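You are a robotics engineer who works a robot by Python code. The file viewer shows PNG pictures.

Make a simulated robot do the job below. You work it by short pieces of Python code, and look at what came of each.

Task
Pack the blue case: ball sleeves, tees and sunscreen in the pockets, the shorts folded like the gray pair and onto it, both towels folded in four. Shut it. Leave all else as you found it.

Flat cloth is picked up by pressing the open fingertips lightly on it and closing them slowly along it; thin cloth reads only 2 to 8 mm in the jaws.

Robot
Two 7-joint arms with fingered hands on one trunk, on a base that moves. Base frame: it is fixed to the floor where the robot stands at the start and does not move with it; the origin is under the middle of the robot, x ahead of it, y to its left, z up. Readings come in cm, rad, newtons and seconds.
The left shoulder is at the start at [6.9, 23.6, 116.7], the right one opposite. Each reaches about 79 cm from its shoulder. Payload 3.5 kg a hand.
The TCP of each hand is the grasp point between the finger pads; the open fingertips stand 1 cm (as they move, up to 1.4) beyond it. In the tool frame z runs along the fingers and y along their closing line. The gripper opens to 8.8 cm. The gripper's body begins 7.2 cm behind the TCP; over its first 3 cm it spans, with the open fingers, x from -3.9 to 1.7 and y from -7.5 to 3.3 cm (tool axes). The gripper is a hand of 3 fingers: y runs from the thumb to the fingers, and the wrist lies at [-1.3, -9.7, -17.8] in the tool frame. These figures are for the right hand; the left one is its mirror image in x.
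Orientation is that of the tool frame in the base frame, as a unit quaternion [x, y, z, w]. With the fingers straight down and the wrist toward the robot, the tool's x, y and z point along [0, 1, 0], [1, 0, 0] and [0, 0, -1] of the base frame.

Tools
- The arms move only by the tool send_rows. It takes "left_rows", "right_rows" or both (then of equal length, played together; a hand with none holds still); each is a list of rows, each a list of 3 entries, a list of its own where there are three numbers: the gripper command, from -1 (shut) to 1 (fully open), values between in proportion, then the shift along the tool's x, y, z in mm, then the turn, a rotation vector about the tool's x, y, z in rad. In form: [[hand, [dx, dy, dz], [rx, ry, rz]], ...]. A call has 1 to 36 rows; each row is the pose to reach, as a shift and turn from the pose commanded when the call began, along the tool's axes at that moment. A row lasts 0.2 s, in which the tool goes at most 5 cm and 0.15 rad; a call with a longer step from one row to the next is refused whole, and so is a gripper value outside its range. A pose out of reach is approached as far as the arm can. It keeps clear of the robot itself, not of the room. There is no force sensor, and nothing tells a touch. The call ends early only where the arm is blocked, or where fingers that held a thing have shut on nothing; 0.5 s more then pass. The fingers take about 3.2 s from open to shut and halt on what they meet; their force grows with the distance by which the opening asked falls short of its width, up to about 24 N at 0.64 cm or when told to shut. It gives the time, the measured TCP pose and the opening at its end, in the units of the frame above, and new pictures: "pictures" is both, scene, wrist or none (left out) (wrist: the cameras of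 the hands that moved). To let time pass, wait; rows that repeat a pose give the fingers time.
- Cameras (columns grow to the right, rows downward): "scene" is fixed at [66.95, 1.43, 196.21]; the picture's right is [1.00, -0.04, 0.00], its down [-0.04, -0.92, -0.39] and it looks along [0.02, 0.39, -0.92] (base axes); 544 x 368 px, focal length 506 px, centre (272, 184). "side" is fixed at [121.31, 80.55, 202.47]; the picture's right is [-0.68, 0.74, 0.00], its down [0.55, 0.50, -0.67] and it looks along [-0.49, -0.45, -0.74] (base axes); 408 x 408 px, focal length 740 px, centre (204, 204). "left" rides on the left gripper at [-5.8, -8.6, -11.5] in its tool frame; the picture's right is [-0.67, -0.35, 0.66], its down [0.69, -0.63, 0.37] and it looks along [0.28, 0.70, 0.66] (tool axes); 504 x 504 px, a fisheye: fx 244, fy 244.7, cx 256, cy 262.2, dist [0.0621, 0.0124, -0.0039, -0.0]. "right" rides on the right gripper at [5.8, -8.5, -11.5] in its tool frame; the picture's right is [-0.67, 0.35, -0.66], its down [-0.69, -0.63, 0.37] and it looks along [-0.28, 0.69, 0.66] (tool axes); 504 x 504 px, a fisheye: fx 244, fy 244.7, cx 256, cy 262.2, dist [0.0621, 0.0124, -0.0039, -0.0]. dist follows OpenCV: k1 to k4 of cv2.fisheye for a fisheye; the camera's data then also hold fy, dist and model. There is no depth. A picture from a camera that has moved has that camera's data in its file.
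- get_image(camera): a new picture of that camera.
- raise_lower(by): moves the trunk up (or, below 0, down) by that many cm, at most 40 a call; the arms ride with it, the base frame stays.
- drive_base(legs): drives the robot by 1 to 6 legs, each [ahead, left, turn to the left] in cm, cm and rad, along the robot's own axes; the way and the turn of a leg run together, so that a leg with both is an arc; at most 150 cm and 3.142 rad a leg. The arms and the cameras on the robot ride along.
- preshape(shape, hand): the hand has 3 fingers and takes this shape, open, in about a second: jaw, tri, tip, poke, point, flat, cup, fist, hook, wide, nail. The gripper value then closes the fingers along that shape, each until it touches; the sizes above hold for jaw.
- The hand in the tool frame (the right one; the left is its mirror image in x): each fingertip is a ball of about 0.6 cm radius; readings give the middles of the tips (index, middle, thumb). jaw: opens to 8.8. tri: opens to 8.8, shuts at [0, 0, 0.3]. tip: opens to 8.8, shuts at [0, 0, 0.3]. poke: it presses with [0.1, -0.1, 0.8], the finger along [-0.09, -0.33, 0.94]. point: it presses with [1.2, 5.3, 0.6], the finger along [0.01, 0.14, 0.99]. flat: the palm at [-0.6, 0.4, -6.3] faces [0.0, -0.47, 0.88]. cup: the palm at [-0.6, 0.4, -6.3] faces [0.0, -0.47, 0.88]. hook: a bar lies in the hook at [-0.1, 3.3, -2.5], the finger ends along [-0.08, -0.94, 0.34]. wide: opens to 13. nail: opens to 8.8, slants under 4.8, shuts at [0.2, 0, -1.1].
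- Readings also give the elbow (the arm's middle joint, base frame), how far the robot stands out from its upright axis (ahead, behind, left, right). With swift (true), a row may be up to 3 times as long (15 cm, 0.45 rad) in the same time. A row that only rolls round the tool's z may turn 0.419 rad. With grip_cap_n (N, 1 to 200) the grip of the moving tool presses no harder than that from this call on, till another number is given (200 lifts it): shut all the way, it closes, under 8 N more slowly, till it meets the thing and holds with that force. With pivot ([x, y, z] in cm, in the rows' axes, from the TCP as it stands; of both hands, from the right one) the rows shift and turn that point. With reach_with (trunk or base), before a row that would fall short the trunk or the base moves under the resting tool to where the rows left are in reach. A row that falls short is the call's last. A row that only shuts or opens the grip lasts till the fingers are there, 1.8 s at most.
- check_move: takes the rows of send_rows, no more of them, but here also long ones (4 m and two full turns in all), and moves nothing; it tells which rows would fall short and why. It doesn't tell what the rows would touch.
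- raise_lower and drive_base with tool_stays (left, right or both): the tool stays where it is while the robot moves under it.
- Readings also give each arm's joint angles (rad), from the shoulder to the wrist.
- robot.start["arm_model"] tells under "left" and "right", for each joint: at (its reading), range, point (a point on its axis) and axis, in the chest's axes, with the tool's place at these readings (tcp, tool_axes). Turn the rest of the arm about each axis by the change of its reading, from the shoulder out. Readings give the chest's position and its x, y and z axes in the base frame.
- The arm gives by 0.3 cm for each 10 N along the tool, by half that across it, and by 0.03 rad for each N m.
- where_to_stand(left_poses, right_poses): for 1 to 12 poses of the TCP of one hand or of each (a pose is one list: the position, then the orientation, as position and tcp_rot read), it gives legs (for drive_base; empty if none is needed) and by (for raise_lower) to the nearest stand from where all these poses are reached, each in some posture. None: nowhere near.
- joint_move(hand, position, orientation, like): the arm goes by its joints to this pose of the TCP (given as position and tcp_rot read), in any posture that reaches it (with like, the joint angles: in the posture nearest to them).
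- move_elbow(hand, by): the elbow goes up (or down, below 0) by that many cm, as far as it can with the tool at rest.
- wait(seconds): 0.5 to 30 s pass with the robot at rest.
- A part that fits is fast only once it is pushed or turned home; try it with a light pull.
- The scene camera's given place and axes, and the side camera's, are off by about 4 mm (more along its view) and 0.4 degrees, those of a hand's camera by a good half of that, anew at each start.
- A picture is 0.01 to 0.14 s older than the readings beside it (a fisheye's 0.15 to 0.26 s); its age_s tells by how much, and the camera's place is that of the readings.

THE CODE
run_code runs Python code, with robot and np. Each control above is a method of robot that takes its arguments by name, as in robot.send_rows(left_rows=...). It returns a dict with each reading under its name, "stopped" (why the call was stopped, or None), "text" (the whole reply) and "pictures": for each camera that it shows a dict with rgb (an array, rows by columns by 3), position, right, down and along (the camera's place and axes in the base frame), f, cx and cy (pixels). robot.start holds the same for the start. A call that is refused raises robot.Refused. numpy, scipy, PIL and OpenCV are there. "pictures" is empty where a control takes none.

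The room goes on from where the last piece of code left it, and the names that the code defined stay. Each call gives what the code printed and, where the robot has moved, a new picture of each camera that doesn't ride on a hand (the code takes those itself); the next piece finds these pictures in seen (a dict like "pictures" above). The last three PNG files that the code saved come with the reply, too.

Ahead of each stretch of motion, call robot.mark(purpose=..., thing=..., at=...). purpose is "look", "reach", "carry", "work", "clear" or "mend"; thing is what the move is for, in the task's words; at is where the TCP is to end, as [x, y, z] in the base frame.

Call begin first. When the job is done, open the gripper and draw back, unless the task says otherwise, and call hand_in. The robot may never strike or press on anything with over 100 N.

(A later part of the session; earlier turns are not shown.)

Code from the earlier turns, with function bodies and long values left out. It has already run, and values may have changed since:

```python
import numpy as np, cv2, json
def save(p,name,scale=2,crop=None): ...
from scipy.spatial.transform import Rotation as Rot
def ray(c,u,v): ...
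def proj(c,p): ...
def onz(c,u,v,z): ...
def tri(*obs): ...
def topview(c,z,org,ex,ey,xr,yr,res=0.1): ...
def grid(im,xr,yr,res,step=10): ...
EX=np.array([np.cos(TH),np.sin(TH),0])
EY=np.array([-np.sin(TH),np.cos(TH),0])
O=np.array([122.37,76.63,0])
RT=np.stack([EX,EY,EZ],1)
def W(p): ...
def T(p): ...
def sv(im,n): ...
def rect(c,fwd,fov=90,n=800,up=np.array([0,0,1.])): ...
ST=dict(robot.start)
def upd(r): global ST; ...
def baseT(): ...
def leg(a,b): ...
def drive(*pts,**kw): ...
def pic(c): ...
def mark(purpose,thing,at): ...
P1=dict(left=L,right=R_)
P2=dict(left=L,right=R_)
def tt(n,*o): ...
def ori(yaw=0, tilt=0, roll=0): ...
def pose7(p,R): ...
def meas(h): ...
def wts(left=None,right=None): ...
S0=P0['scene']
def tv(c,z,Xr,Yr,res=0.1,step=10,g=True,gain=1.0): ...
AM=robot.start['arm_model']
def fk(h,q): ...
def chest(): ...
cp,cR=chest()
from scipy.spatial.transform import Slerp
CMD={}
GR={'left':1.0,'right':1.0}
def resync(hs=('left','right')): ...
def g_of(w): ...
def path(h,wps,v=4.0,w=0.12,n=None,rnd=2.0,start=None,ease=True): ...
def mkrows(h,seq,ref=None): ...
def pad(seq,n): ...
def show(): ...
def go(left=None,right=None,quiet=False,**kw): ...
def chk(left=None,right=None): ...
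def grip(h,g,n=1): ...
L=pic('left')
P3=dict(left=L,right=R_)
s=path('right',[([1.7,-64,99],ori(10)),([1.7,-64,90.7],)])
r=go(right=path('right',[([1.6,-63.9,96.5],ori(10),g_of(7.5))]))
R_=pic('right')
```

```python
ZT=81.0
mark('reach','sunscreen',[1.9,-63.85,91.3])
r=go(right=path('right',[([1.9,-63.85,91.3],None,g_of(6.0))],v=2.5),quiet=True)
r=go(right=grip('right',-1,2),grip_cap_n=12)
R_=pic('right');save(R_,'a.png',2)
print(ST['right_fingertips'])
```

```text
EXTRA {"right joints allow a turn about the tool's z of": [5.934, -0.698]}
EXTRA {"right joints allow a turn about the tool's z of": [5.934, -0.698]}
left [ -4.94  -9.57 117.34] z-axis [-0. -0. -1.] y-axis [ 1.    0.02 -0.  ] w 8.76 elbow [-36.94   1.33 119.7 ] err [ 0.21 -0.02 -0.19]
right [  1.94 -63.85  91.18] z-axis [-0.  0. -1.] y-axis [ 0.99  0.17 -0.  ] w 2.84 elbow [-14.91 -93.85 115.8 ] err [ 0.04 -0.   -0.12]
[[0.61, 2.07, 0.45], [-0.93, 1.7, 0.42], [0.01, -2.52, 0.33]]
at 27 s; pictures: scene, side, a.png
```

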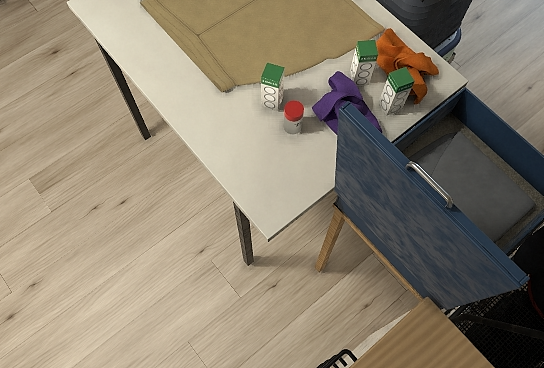

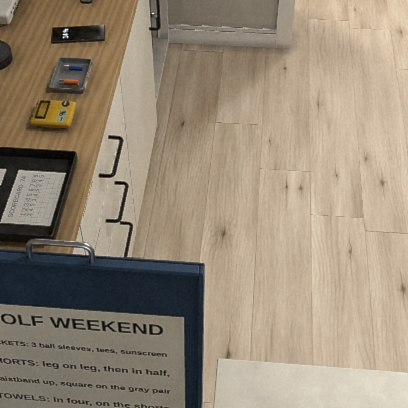

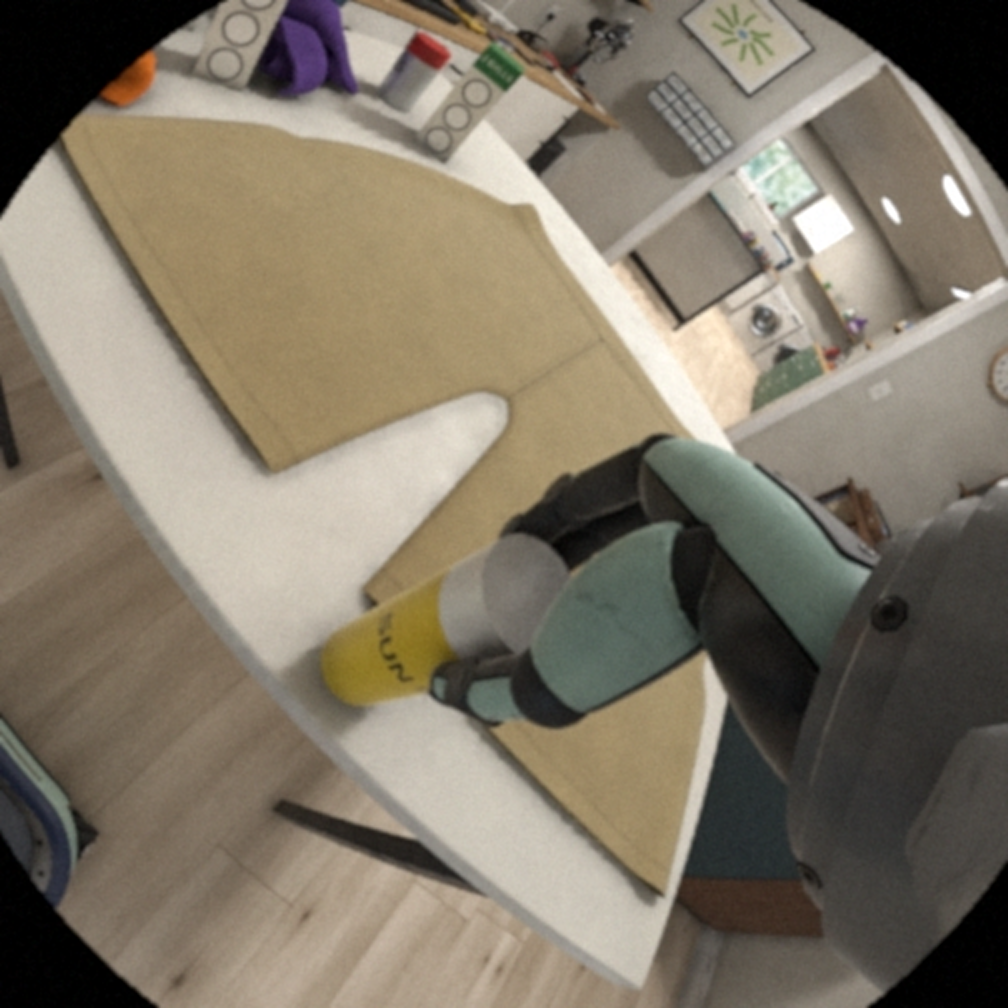

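```python
sr=path('right',[([1.9,-63.85,97],),([-3,-72,110],ori(15))],v=3)
sl=path('left',[([23.6,-37.3,104],ori(-56),g_of(7.5))])
chk(left=sl,right=sr)
chk(left=path('left',[([23.6,-37.3,104],ori(-56),g_of(7.5)),([23.6,-37.3,92.5],),([23.6,-37.3,100],),([22,-1.5,98],ori(0)),([22,-1.5,82],)]))
```

```text
left hand would fall short: row 8, 9, 10, 11, 12 (row 8: joint 2 at its end (1 is at the shoulder); short by 0.6 cm and 0.017 rad; another posture of the arm reaches the last pose; with reach_with the robot looks for a place from which the rows are in reach)
left fingertips at the last pose, as now bent (base frame): [[76.5, 94.1, 103.6], [76.0, 92.8, 103.5], [85.7, 90.5, 103.7]]
right fingertips at the last pose, as now bent (base frame): [[80.5, 133.9, 109.5], [79.4, 135.0, 109.5], [82.7, 137.8, 109.6]]
left hand would fall short: row 8, 9, 10, 11, 12, 13, 14, 15, 16, 17, 18, 19, 20, 21, 22, 23, 27, 28, 29, 30 (row 8: joint 2 at its end (1 is at the shoulder); short by 1.1 cm and 0.035 rad; another posture of the arm reaches the last pose; with reach_with the robot looks for a place from which the rows are in reach)
left fingertips at the last pose, as now bent (base frame): [[99.8, 62.0, 81.7], [100.6, 60.8, 81.6], [108.0, 67.6, 81.8]]
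at 27 s; pictures: scene, side
```

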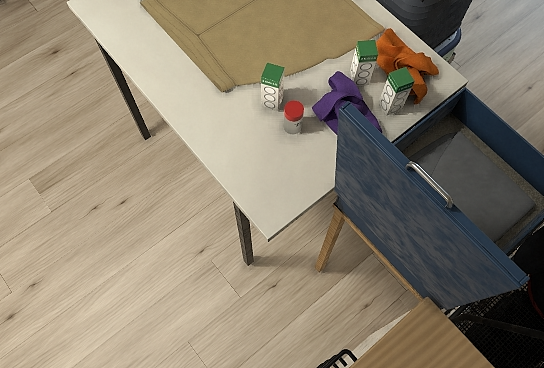

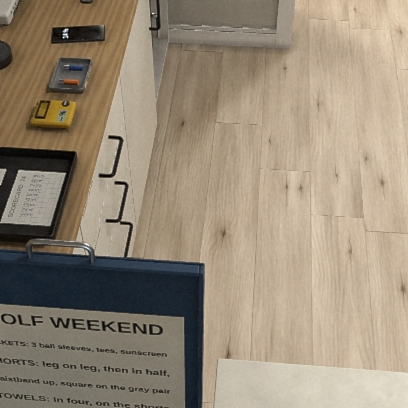

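```python
from scipy.optimize import least_squares
def _rot(a,t):
    K=np.array([[0,-a[2],a[1]],[a[2],0,-a[0]],[-a[1],a[0],0]]);return np.eye(3)+np.sin(t)*K+(1-np.cos(t))*K@K
MM={h:dict(P=np.array(AM[h]['point']),A=np.array(AM[h]['axis'])/np.linalg.norm(AM[h]['axis'],axis=1)[:,None],at=np.array(AM[h]['at']),rg=np.array(AM[h]['range']),tcp=np.array(AM[h]['tcp']),Rt=Rot.from_matrix(np.array(AM[h]['tool_axes']).T).as_matrix()) for h in('left','right')}
def fkj(h,q):
    m=MM[h];Rm=np.eye(3);t=np.zeros(3);pts=[];ax=[]
    for i in range(7):
        p=m['P'][i];pts.append(Rm@p+t);ax.append(Rm@m['A'][i])
        Ri=_rot(m['A'][i],q[i]-m['at'][i]);t=t+Rm@(p-Ri@p);Rm=Rm@Ri
    tcp=Rm@m['tcp']+t;pts=np.array(pts);ax=np.array(ax)
    J=np.vstack([np.cross(ax,tcp-pts).T,20*ax.T])
    return tcp,Rm@m['Rt'],pts,J
def ik(h,p,Rm,q0,ch=None,it=60,center=0.0):
    cp,cR=chest() if ch is None else ch
    pc=cR.T@(np.array(p,float)-cp);Rc=cR.T@Rm;q=np.array(q0,float);lo,hi=MM[h]['rg'].T;lo=lo+0.03;hi=hi-0.03
    for k in range(it):
        t,Rr,pts,J=fkj(h,q);e=np.r_[pc-t,20*Rot.from_matrix(Rc@Rr.T).as_rotvec()]
        if np.linalg.norm(e)<0.02 and (center==0 or k>25):break
        free=np.ones(7,bool)
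        for _ in range(3):
            Jf=J*free;Ji=Jf.T@np.linalg.inv(Jf@Jf.T+1.0*np.eye(6));dq=Ji@e
            if center:
                u=(q-(lo+hi)/2)/((hi-lo)/2);dq+=(np.eye(7)-Ji@Jf)@(-center*u**7*free)
            b=((q<=lo+1e-6)&(dq<0))|((q>=hi-1e-6)&(dq>0))
            if not (b&free).any():break
            free&=~b
        q=np.clip(q+dq*min(1,0.3/max(np.abs(dq).max(),1e-9)),lo,hi)
    t,Rr,pts,J=fkj(h,q);e=np.r_[pc-t,20*Rot.from_matrix(Rc@Rr.T).as_rotvec()]
    return q,np.linalg.norm(e),cp+(cR@pts.T).T
rng=np.random.default_rng(0)
def sols(h,p,Rm,ch=None,n=60):
    out=[];lo,hi=MM[h]['rg'].T
    for _ in range(n):
        q,e,pts=ik(h,p,Rm,rng.uniform(lo,hi),ch,it=80)
        if e<0.1: out.append((q,pts[3],min((q-lo).min(),(hi-q).min())))
    return sorted(out,key=lambda x:(np.sign(x[0][5]),x[1][2]))
print(ST['left_joint angles'],ST['right_joint angles'],ST['trunk travel left (down, up)'],chest())
for p,Rm in [([23.6,-37.3,92.5],ori(-56)),([22,-1.5,82],ori(0)),([0.7,-44,92.5],ori(-14))]:
    print(p)
    for q,el,mg in sols('left',p,Rm)[::2]: print('  ',q,el,round(mg,2))
```

```text
[1.173, 2.133, -0.192, 1.855, 2.583, -1.827, 1.035] [1.998, 1.4, -1.59, 2.416, -2.426, 1.379, -2.068] [-13.6, 31.8] (array([-39.78, -48.71, 105.12]), array([[ 0.96, -0.02,  0.27],
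       [ 0.02,  1.  ,  0.01],
       [-0.27, -0.  ,  0.96]]))
[23.6, -37.3, 92.5]
   [ 1.46  0.18  0.27  1.04  1.25 -2.17  0.04] [ -5.63 -27.13  95.93] 0.58
   [ 1.48  0.1   0.43  1.04  1.12 -2.22 -0.01] [ -5.78 -29.24  96.14] 0.5
   [ 1.44  0.3   0.05  1.03  1.42 -2.05  0.08] [ -5.48 -24.1   96.28] 0.7
   [ 1.44  0.37 -0.08  1.03  1.51 -1.97  0.09] [ -5.42 -22.38  96.85] 0.78
   [ 1.64  0.75 -0.93  1.05  2.02 -1.41 -0.01] [ -5.67 -15.35 104.7 ] 0.84
   [ 2.    0.83 -1.73  1.05  2.58 -0.99 -0.31] [ -6.4  -15.92 113.4 ] 0.29
   [ 2.32  0.02  2.53  1.04 -1.05 -1.49 -1.13] [ -7.72 -36.94 115.68] 0.03
   [ 2.11  0.8  -1.99  1.05  2.83 -0.9  -0.47] [ -6.65 -17.4  115.86] 0.03
   [ 2.3   0.66 -2.47  1.04 -2.83 -0.84 -0.83] [ -7.14 -21.74 119.43] 0.04
   [ 2.31  0.64 -2.53  1.04 -2.74 -0.84 -0.87] [ -7.2  -22.4  119.75] 0.04
   [ 1.44  0.41 -0.16  1.03 -2.83  1.92  1.99] [ -5.4  -21.46  97.29] 0.04
   [ 1.47  0.53 -0.37  1.04 -2.55  1.78  2.12] [ -5.39 -19.1   98.9 ] 0.31
   [ 1.48  0.55 -0.41  1.04 -2.5   1.75  2.14] [ -5.4  -18.7   99.26] 0.36
   [ 1.7  -0.13  1.09  1.05  2.03  2.23  1.2 ] [ -6.53 -36.18 100.08] 0.27
   [ 1.72 -0.15  1.14  1.05  1.99  2.22  1.19] [ -6.59 -36.56 100.53] 0.26
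   [ 1.55  0.66 -0.68  1.04 -2.19  1.57  2.26] [ -5.5  -16.56 101.95] 0.67
   [ 1.66  0.77 -1.    1.05 -1.85  1.36  2.34] [ -5.73 -15.13 105.48] 0.66
   [ 1.98  0.83 -1.69  1.05 -1.13  1.01  2.31] [ -6.36 -15.79 113.06] 0.69
   [2.32 0.02 2.54 1.04 1.23 1.49 1.15] [ -7.72 -36.93 115.7 ] 0.03
   [ 2.32  0.63 -2.53  1.04 -0.02  0.84  1.82] [ -7.2  -22.5  119.78] 0.03
[22, -1.5, 82]
   [ 1.12  0.49  0.68  1.08  0.72 -1.76  0.04] [-10.64 -14.36  89.81] 0.89
   [ 1.14  0.46  0.73  1.08  0.68 -1.77  0.01] [-10.31 -14.96  89.93] 0.87
   [ 1.19  0.41  0.85  1.08  0.57 -1.78 -0.06] [ -9.39 -16.59  90.44] 0.81
   [ 0.98  0.88 -0.01  1.07  1.26 -1.49  0.31] [-15.04  -5.46  92.68] 1.03
   [ 1.02  1.05 -0.35  1.07  1.45 -1.3   0.36] [-16.09  -2.8   96.13] 1.04
   [ 1.26  1.27 -1.    1.09  1.74 -0.96  0.35] [-16.27  -1.07 102.76] 1.05
   [ 1.94  0.42  2.31  1.08 -0.92 -1.14 -1.03] [ -4.21 -22.08 108.47] 0.26
   [ 1.82  1.28 -2.07  1.09  2.32 -0.54  0.08] [-13.96  -3.47 110.96] 0.5
   [ 2.    1.18 -2.48  1.08  2.83 -0.42 -0.27] [-12.26  -5.98 113.53] 0.03
   [1.23 0.38 0.94 1.08 2.52 1.78 1.92] [ -8.76 -17.67  90.96] 0.34
   [ 1.    1.   -0.23  1.07 -2.53  1.36  2.72] [-15.8   -3.59  94.86] 0.28
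   [1.52 0.26 1.51 1.09 2.08 1.63 1.64] [ -5.39 -22.7   96.83] 0.66
   [ 1.06  1.12 -0.5   1.07 -2.29  1.21  2.84] [-16.28  -2.08  97.7 ] 0.16
   [ 1.24  1.26 -0.96  1.08 -1.94  0.98  2.97] [-16.28  -1.1  102.33] 0.03
   [2.02 0.52 2.54 1.08 1.44 0.97 1.5 ] [ -4.85 -20.18 111.35] 0.03
[0.7, -44, 92.5]
   [ 1.82  0.95 -1.23  2.27  1.65 -1.78  2.05] [ -7.62 -11.7  110.65] 0.25
   [ 2.23  0.99 -1.7   2.27  1.55 -1.35  2.04] [-10.12 -13.55 120.3 ] 0.24
   [ 2.56  0.89 -2.07  2.26  1.47 -1.    2.06] [-13.22 -17.56 127.  ] 0.25
   [ 2.92  0.59 -2.49  2.25  1.25 -0.47  2.22] [-19.25 -27.24 133.39] 0.05
   [ 1.6   0.85 -0.99  2.26 -2.82  2.05 -2.45] [ -6.94 -12.28 104.68] 0.05
   [ 1.76  0.93 -1.17  2.26 -2.65  1.84 -2.25] [ -7.4  -11.73 109.28] 0.22
   [ 2.53  0.91 -2.03  2.26 -2.21  1.04 -1.65] [-12.86 -17.03 126.37] 0.25
at 27 s; pictures: none, as the robot has not moved
```

```python
mark('carry','sunscreen',[-3,-72,110])
r=go(right=sr)
q1,e,pts=ik('left',[23.6,-37.3,104],ori(-56),[1.7,0.7,-0.9,1.05,2.0,-1.5,0]);print(q1,e,pts[3])
q0=np.array(ST['left_joint angles']);cp,cR=chest()
for u in np.linspace(0,1,7):
    t,Rr,pts,J=fkj('left',q0+(q1-q0)*u);print(cp+cR@t,cp+cR@pts[3],(cR@Rr)[:,2])
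R_=pic('right');save(R_,'a.png',2);print(ST['right_fingertips'])
```

```text
EXTRA {"right joints allow a turn about the tool's z of": [5.76, -0.175]}
left [ -4.96  -9.63 117.32] z-axis [-0. -0. -1.] y-axis [ 1.    0.02 -0.  ] w 8.76 elbow [-36.94   1.33 119.7 ] err [ 0.19 -0.08 -0.21]
right [ -2.97 -72.13 109.86] z-axis [-0.    0.01 -1.  ] y-axis [ 0.97  0.25 -0.  ] w 2.82 elbow [-26.78 -98.91 118.3 ] err [ 0.03 -0.13 -0.14]
[ 1.86  0.71 -0.87  0.86  2.16 -1.67  0.07] 0.00122152057831389 [ -5.28 -18.15 111.  ]
[ -5.28  -9.77 117.63] [-36.94   1.18 119.75] [-0. -0. -1.]
[  0.38  -8.78 116.58] [-31.24   2.91 115.9 ] [ 0.03 -0.13 -0.99]
[  6.67 -10.03 114.4 ] [-24.84   2.47 112.83] [ 0.03 -0.21 -0.98]
[ 12.88 -13.96 111.65] [-18.39  -0.13 110.83] [ 0.01 -0.25 -0.97]
[ 18.16 -20.36 108.82] [-12.58  -4.69 109.96] [-0.02 -0.22 -0.98]
[ 21.83 -28.48 106.21] [ -8.05 -10.86 110.12] [-0.03 -0.13 -0.99]
[ 23.6 -37.3 104. ] [ -5.28 -18.15 111.  ] [ 0. -0. -1.]
[[0.55, 1.88, 0.26], [-1.07, 1.69, 0.36], [0.01, -2.52, 0.33]]
at 30 s; pictures: scene, side, a.png
```

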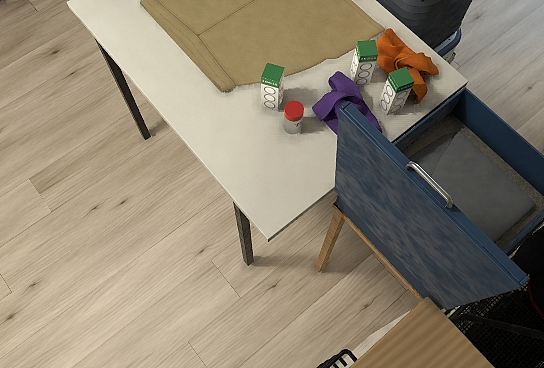

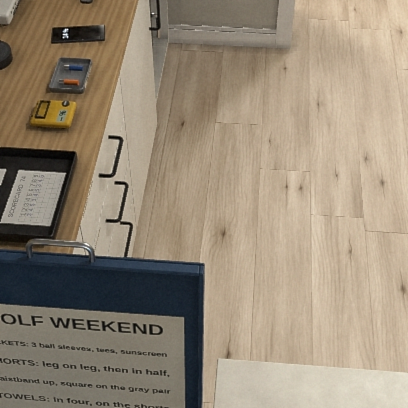

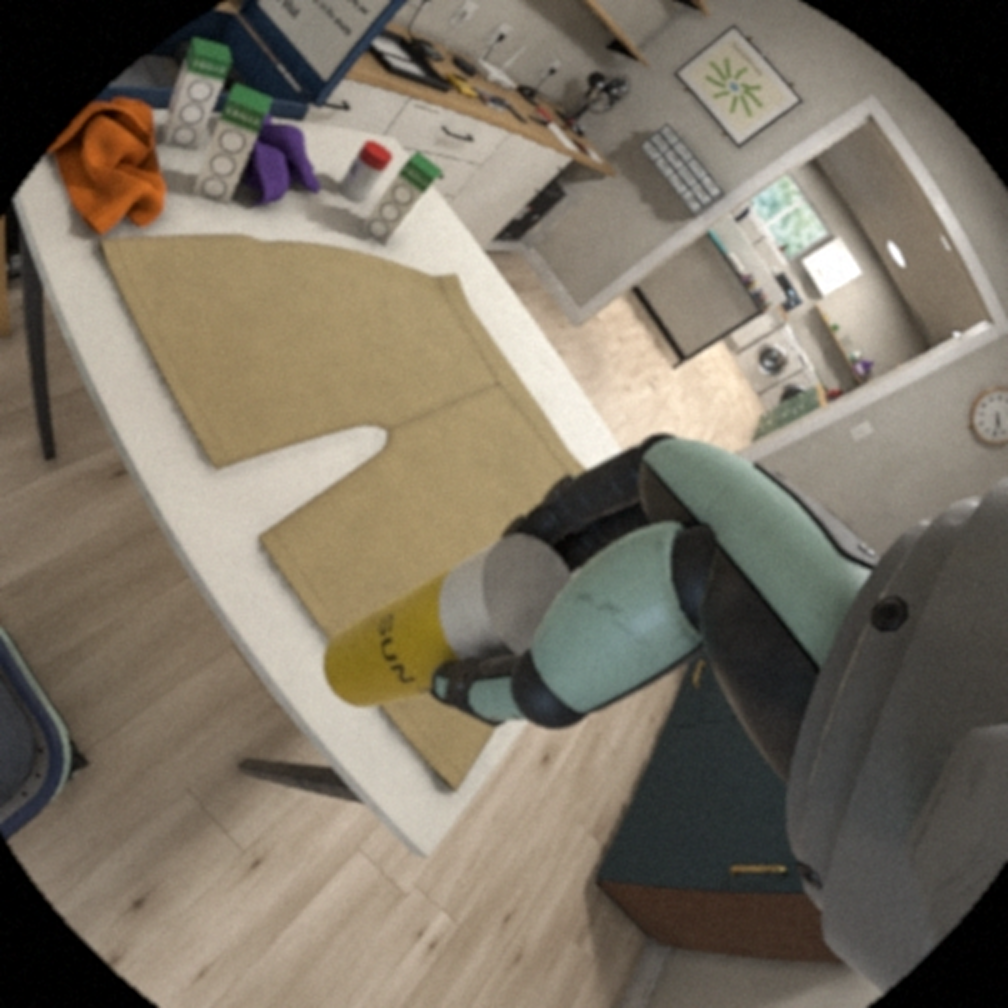

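```python
def jm(h,p,Rm,like):
    q=pose7(p,Rm);r=upd(robot.joint_move(hand=h,position=q[:3],orientation=q[3:],like=[float(x) for x in like]));CMD[h]=(np.array(p,float),Rm);return r
def driveT(*pts,**kw):
    r=drive(*pts,**kw)
    if 'cut short' in r: print('cut short',r['cut short'])
    resync();return r
mark('reach','ball sleeve',[43.6,-28.3,92.7])
q1,e,pts=ik('left',[25.4,-35.6,102],ori(-55),[1.75,0.7,-0.8,0.9,2.0,-1.6,0]);print(q1,e,pts[3])
r=jm('left',[25.4,-35.6,102],ori(-55),q1);print(ST['left_joint angles'])
r=driveT((-27,-42,0));show()
L=pic('left');R_=pic('right');P5=dict(left=L,right=R_)
save(L,'a.png',2);save(R_,'b.png',2)
sv(np.hstack([tv(L,94.4,(36,52),(-36,-20),0.03,2),tv(L,81,(36,52),(-36,-14),0.03,2)]),'c.png')
```

```text
[ 1.82  0.67 -0.79  0.74  2.08 -1.68 -0.01] 0.008988641620232827 [ -4.89 -19.09 109.75]
[1.805, 0.667, -0.735, 0.777, 2.049, -1.719, 0.021]
base [-26.76 -41.77] 0.4
left [ 43.86 -29.26 102.04] z-axis [-0.  0. -1.] y-axis [ 0.56 -0.83 -0.  ] w 8.78 elbow [ 13.77 -11.92 109.4 ] err [0. 0. 0.]
right [ 14.95 -65.39 109.86] z-axis [-0.    0.01 -1.  ] y-axis [ 0.97  0.24 -0.  ] w 2.82 elbow [ -9.26 -91.87 118.4 ] err [0. 0. 0.]
at 35 s; pictures: scene, side, a.png, b.png, c.png
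```

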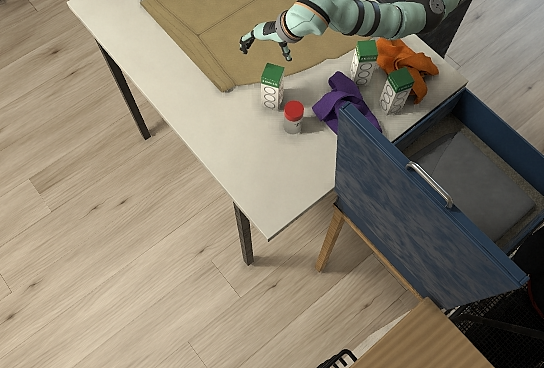

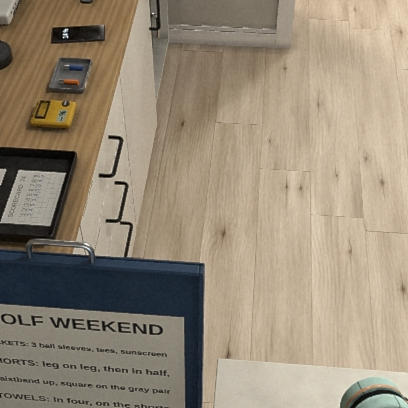

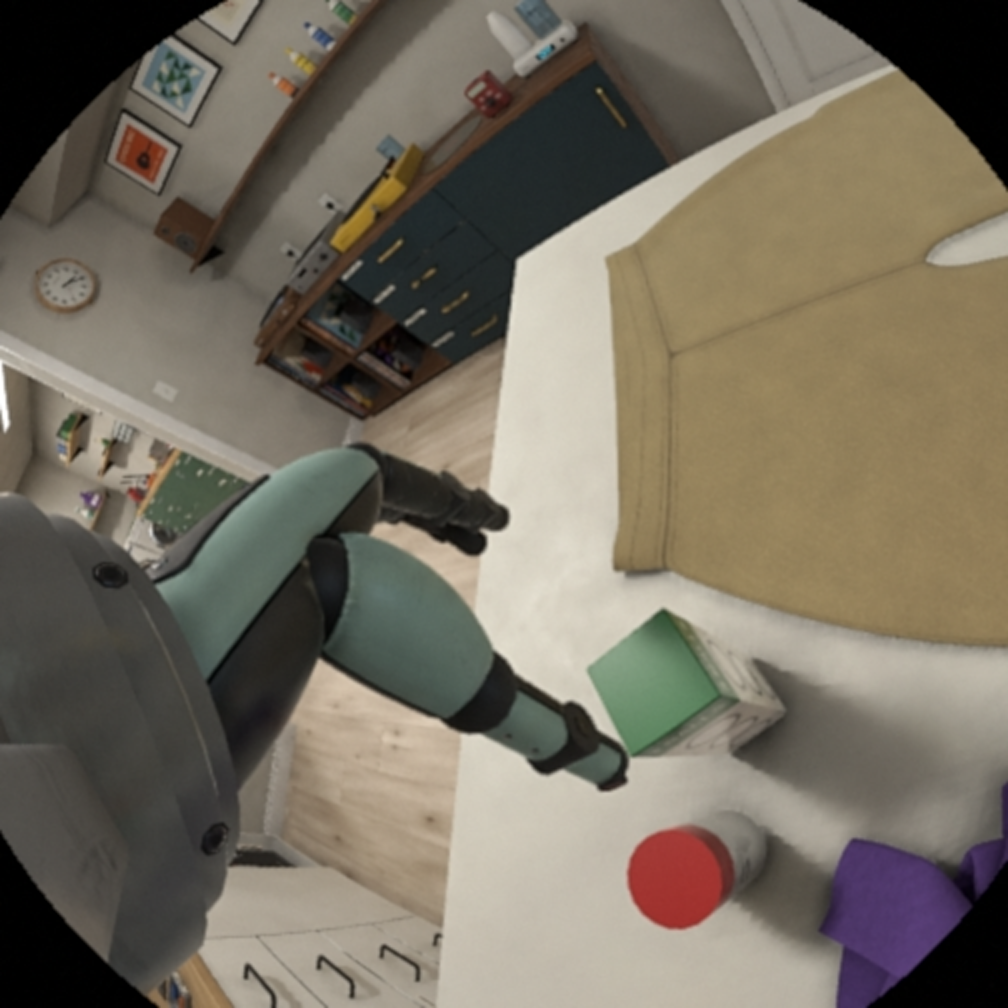

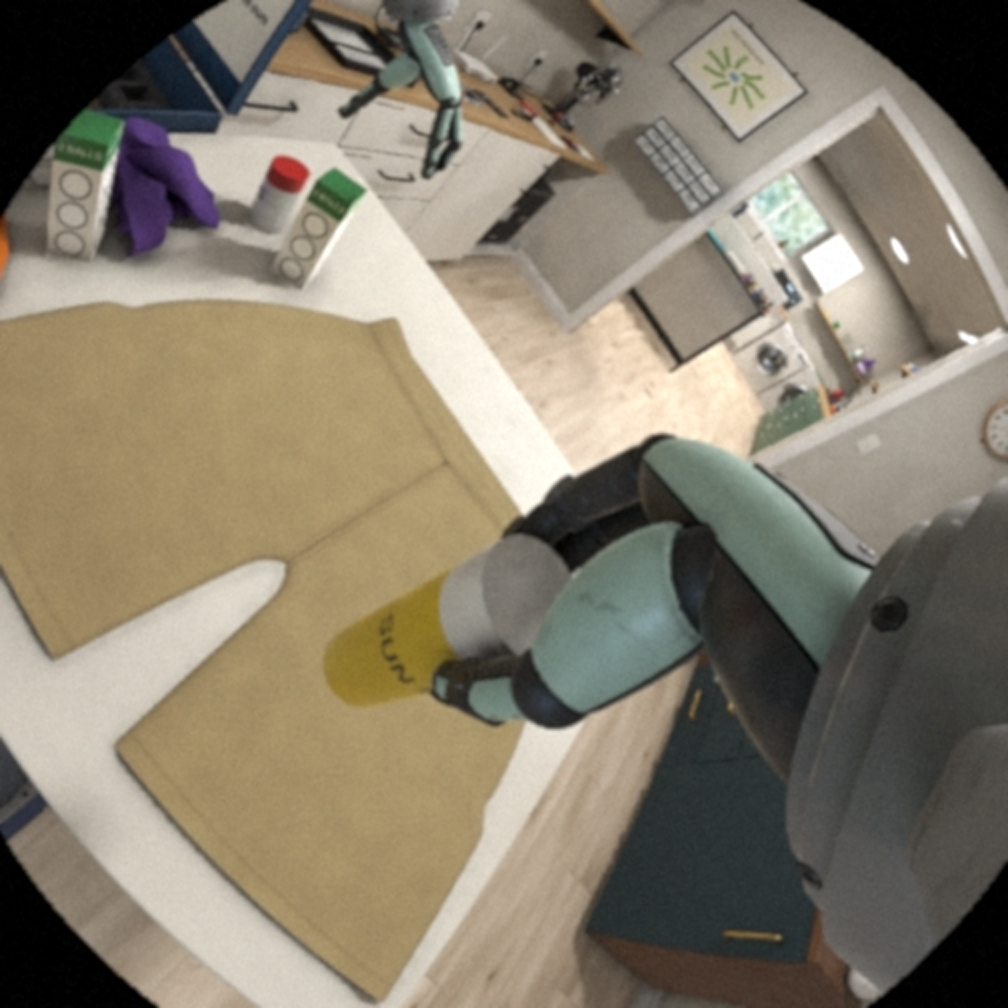

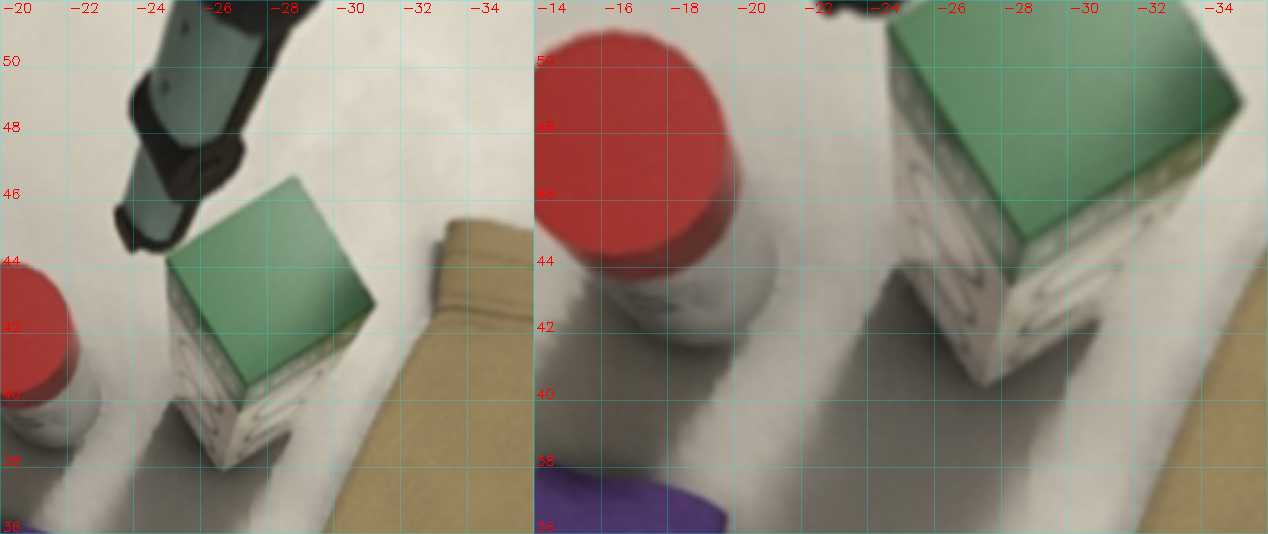

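```python
def upd(r):
    for k,v in r.items():
        if k not in('pictures',): ST[k]=v
    if r.get('stopped'): print('STOPPED:',r['stopped'])
    return r
robot.start["right joints allow a turn about the tool's z of"]=0;robot.start["left joints allow a turn about the tool's z of"]=0
Rc=ori(-57.5);pc=np.array([43.57,-28.1,92.7])-0.1*Rc[:,0]
s=path('left',[(pc+[0,0,4.5],Rc,g_of(7.4)),(pc,Rc,g_of(6.4),2.0)],v=3)
chk(left=s)
r=go(left=s,quiet=True)
r=go(left=grip('left',-1,2),grip_cap_n=14)
print(ST['left_fingertips'],ST['left_joint angles'])
L=pic('left');R_=pic('right');save(L,'a.png',2);save(R_,'b.png',5,crop=(100,0,300,170))
LC0=L;LC0pose=meas('left')
```

```text
every row is in reach
left fingertips at the last pose, as now bent (base frame): [[66.2, 74.9, 92.5], [65.7, 73.7, 92.4], [75.4, 71.0, 92.6]]
left [ 43.43 -28.19  92.6 ] z-axis [ 0. -0. -1.] y-axis [ 0.54 -0.84  0.  ] w 3.72 elbow [ 13.06  -8.87 103.1 ] err [-0.06 -0.04 -0.1 ]
right [ 14.98 -65.4  109.84] z-axis [-0.    0.01 -1.  ] y-axis [ 0.97  0.24 -0.  ] w 2.82 elbow [ -9.26 -91.87 118.4 ] err [ 0.03 -0.01 -0.02]
[[-0.47, 1.74, 0.35], [0.84, 1.77, 0.36], [-0.02, -3.42, 0.35]] [1.574, 0.705, -0.714, 0.97, 1.948, -1.557, -0.054]
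at 39 s; pictures: scene, side, a.png, b.png
```

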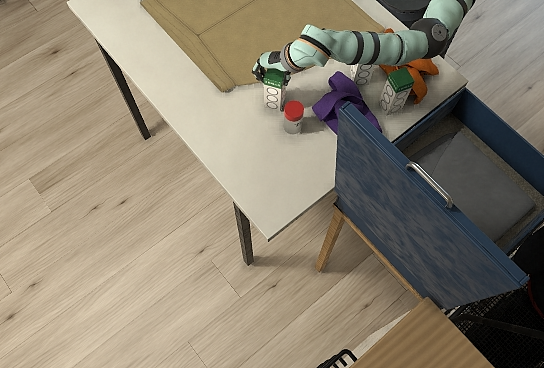

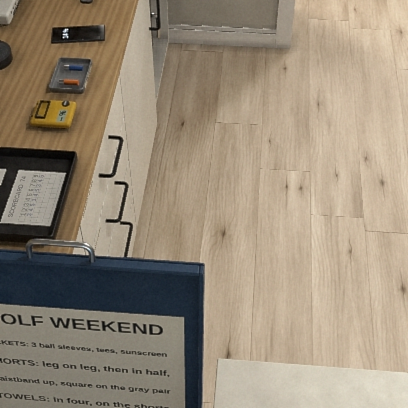

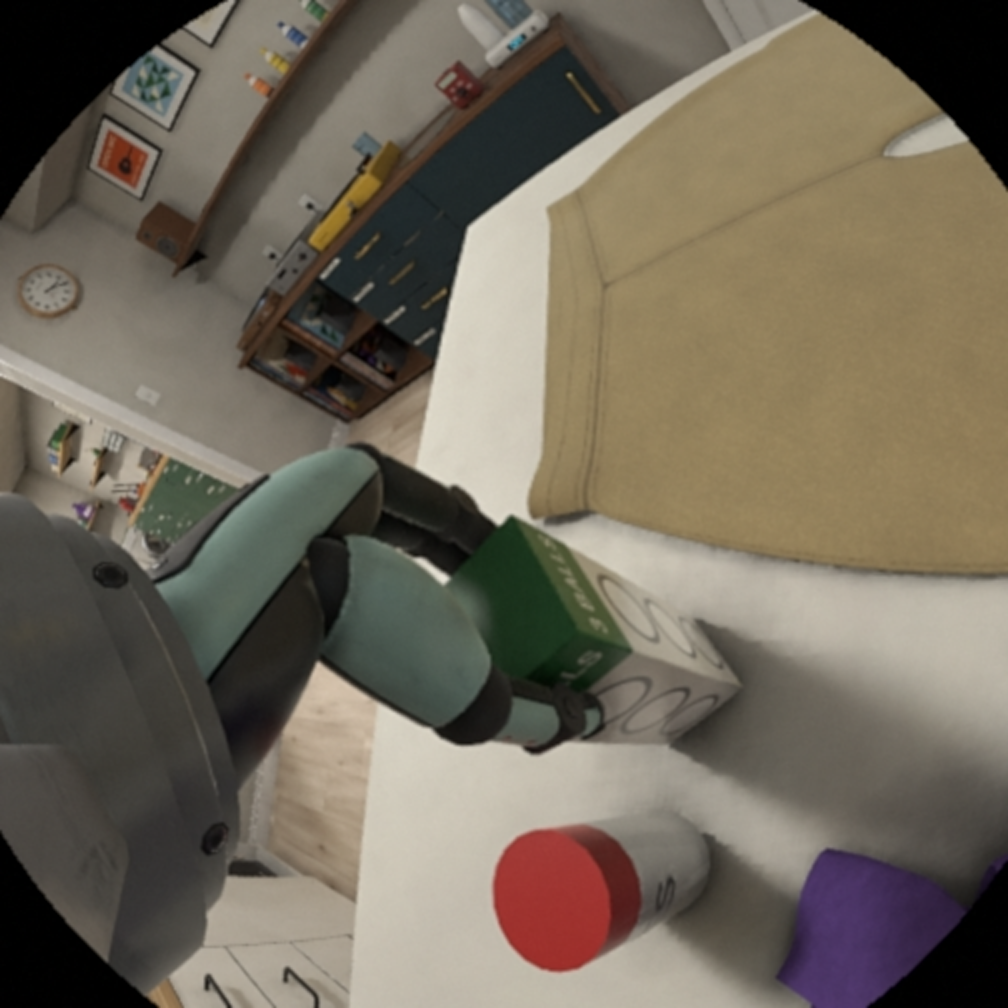

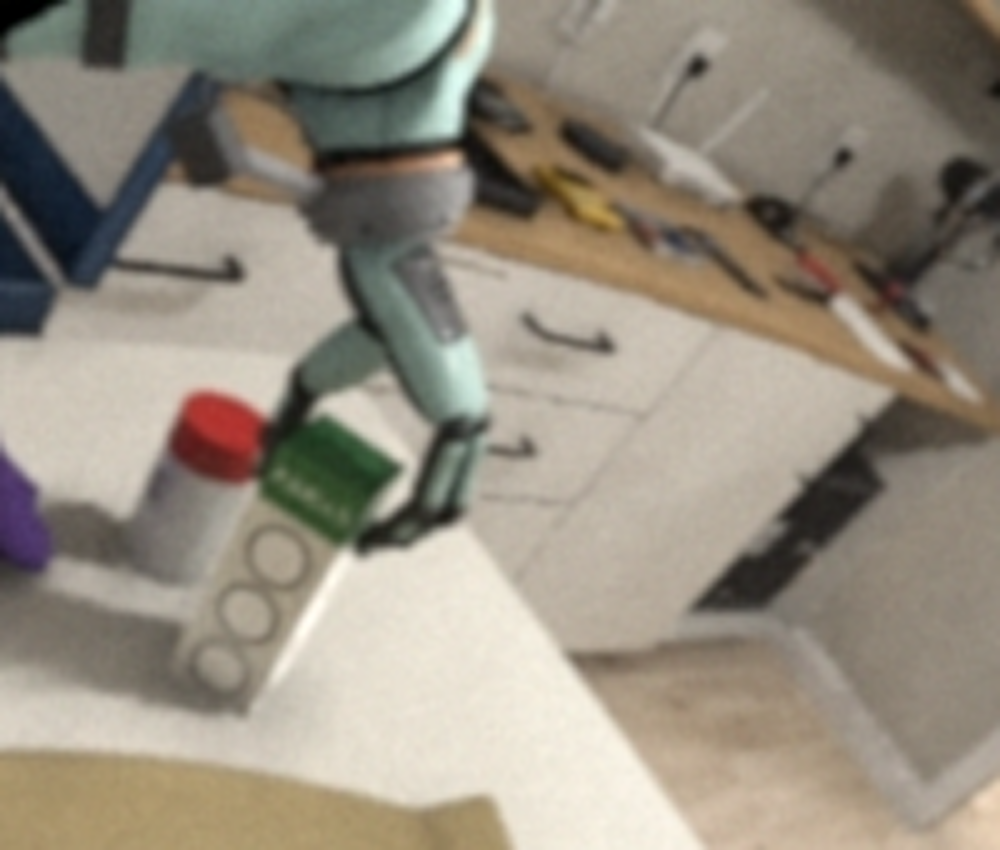

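```python
mark('carry','ball sleeve',[42.8,35.5,83])
p0=CMD['left'][0]
s=path('left',[(p0+[0,0,5],None,None,2.5),([39.5,-22,105.5],ori(-40)),([39,-8,104],ori(-10)),([39.5,3,100],ori(0))],v=4)
chk(left=s)
r=go(left=s)
r=driveT((-27,-10,0));show()
L=pic('left');R_=pic('right');P6=dict(left=L,right=R_)
print(ST['left_fingertips'],ST['left_joint angles'])
save(L,'a.png',2);save(R_,'b.png',2)
sv(np.hstack([tv(L,76.1,(30,52),(0,44),0.04,2,gain=1.6)]),'c.png')
```

```text
every row is in reach
left fingertips at the last pose, as now bent (base frame): [[91.1, 49.6, 99.7], [91.8, 48.5, 99.7], [95.4, 52.4, 99.6]]
left [39.54  2.95 99.94] z-axis [ 0. -0. -1.] y-axis [ 1. -0.  0.] w 3.7 elbow [  2.37   6.15 108.3 ] err [ 0.04 -0.05 -0.06]
right [ 14.98 -65.29 109.86] z-axis [-0.    0.01 -1.  ] y-axis [ 0.97  0.24 -0.  ] w 2.79 elbow [ -9.19 -91.79 118.3 ] err [0.04 0.1  0.  ]
base [-26.67 -10.03] 0.0
left [ 39.83  33.73 100.07] z-axis [ 0. -0. -1.] y-axis [ 1.   -0.01  0.  ] w 3.72 elbow [  2.71  37.53 108.3 ] err [0. 0. 0.]
right [ 14.62 -34.27 109.78] z-axis [-0.    0.01 -1.  ] y-axis [ 0.97  0.23 -0.  ] w 2.75 elbow [ -9.87 -60.26 118.2 ] err [0. 0. 0.]
[[-0.44, 1.65, 0.32], [1.02, 1.79, 0.26], [-0.02, -3.42, 0.35]] [1.464, 1.353, -0.744, 1.196, 1.84, -1.524, 0.618]
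at 45 s; pictures: scene, side, a.png, b.png, c.png
```

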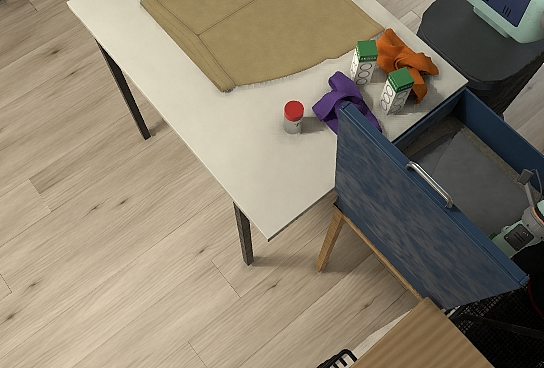

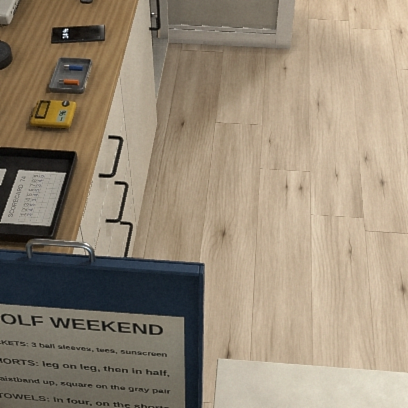

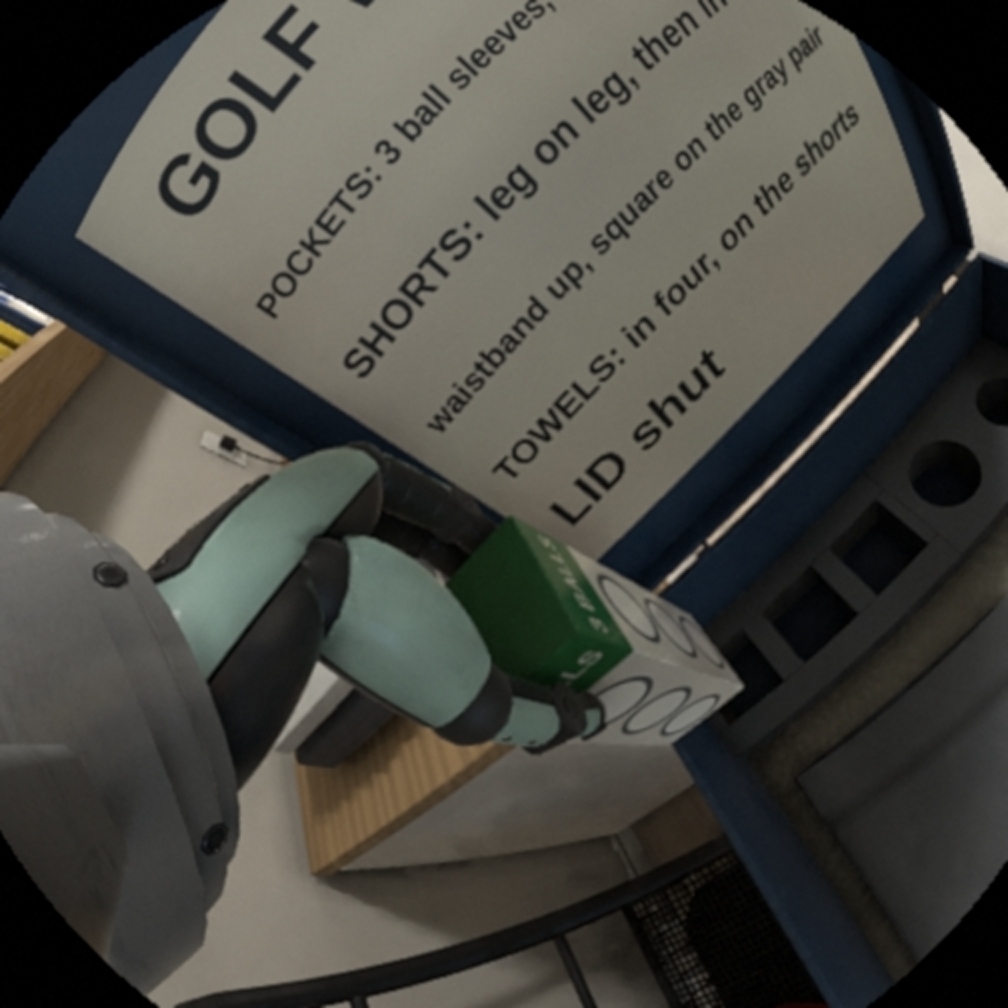

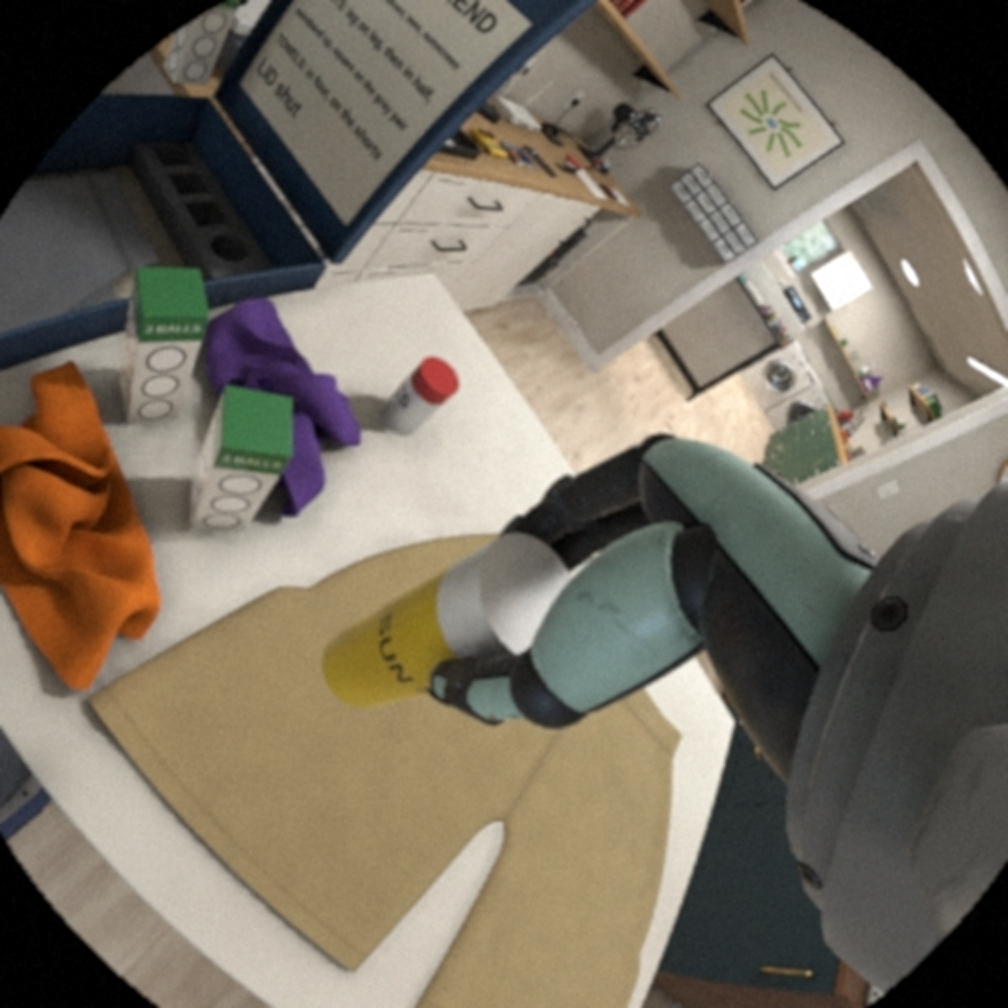

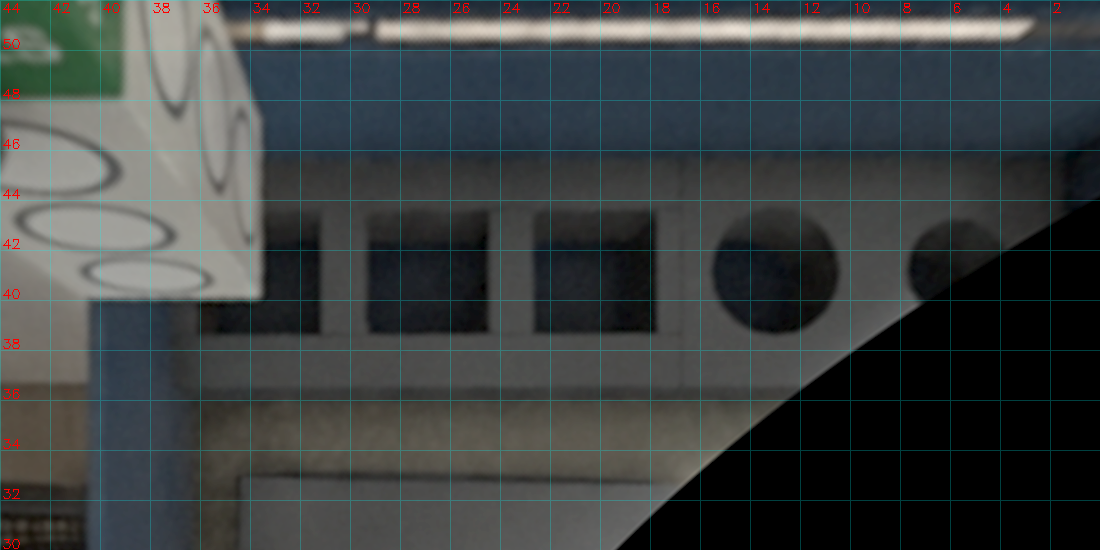

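```python
def zoom(c,u,v,r=20,s=10,gain=1.0):
    U,V=np.meshgrid((np.arange(2*r*s)+0.5)/s+u-r-0.5,(np.arange(2*r*s)+0.5)/s+v-r-0.5)
    im=cv2.remap(c['rgb'],U.astype(np.float32),V.astype(np.float32),cv2.INTER_CUBIC)
    return (255*(im/255.)**(1/gain)).astype(np.uint8)
rows=[]
for z in (76.5,77.3):
    rows.append(np.hstack([tv(c,z,(34,48),(2,38),0.06,2,gain=1.8) for c in (L,R_,P2['left'])]))
sv(np.vstack(rows),'a.png')
zt=meas('left')[0]
def around(c,p,z,r=5,res=0.02,gain=1.3): return tv(c,z,(p[0]-r,p[0]+r),(p[1]-r,p[1]+r),res,1,gain=gain)
sv(np.hstack([around(L,zt,zt[2]-11.6),around(L,zt,zt[2]+1.8),around(R_,zt,zt[2]-11.6)]),'b.png')
print(zt)
```

```text
[ 39.83  33.73 100.07]
at 45 s; pictures: a.png, b.png
```

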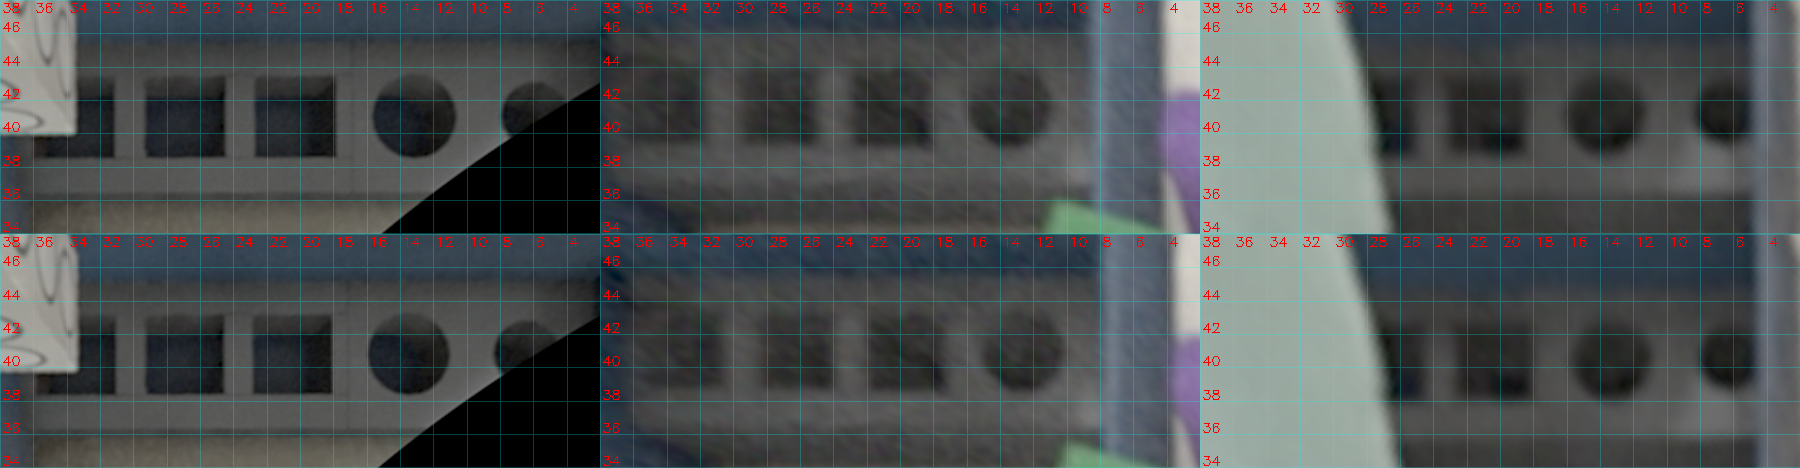

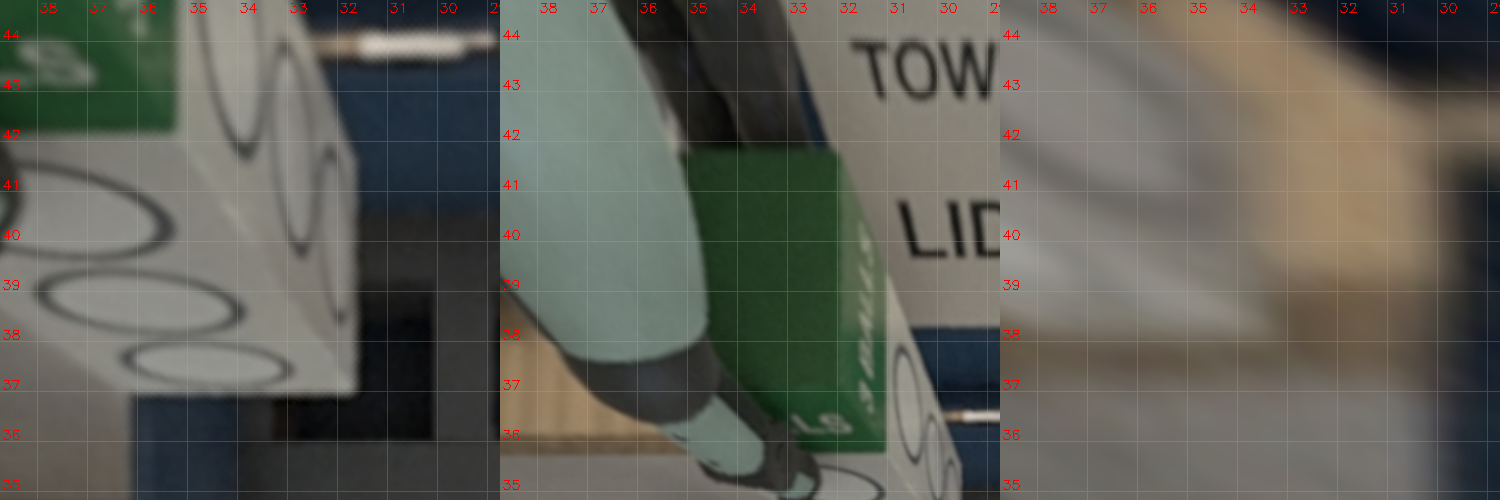

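```python
ZB=76.9
R0_=ori(0)
s=path('left',[([41.56,33.42,97],R0_),([41.56,33.42,89.9],None,None,2.5)],v=3)
r=go(left=s)
L=pic('left');R_=pic('right');P7=dict(left=L,right=R_)
zt=meas('left')[0]
sv(np.hstack([around(L,[41,32],zt[2]-11.6,r=7,gain=1.8),around(L,[41,32],ZB,r=7,gain=1.8)]),'a.png')
sv(np.hstack([tv(c,ZB,(34,48),(10,38),0.04,1,gain=1.8) for c in (L,P6['left'])]),'b.png')
save(R_,'c.png',6,crop=(0,20,200,170))
```

```text
left [41.57 33.64 89.79] z-axis [ 0. -0. -1.] y-axis [ 1. -0.  0.] w 3.72 elbow [  3.09  37.36 103.8 ] err [ 0.01  0.22 -0.11]
right [ 14.6  -34.01 109.83] z-axis [-0.    0.01 -1.  ] y-axis [ 0.97  0.23 -0.  ] w 2.75 elbow [ -9.87 -60.26 118.2 ] err [-0.02  0.27  0.05]
at 47 s; pictures: scene, side, a.png, b.png, c.png
```

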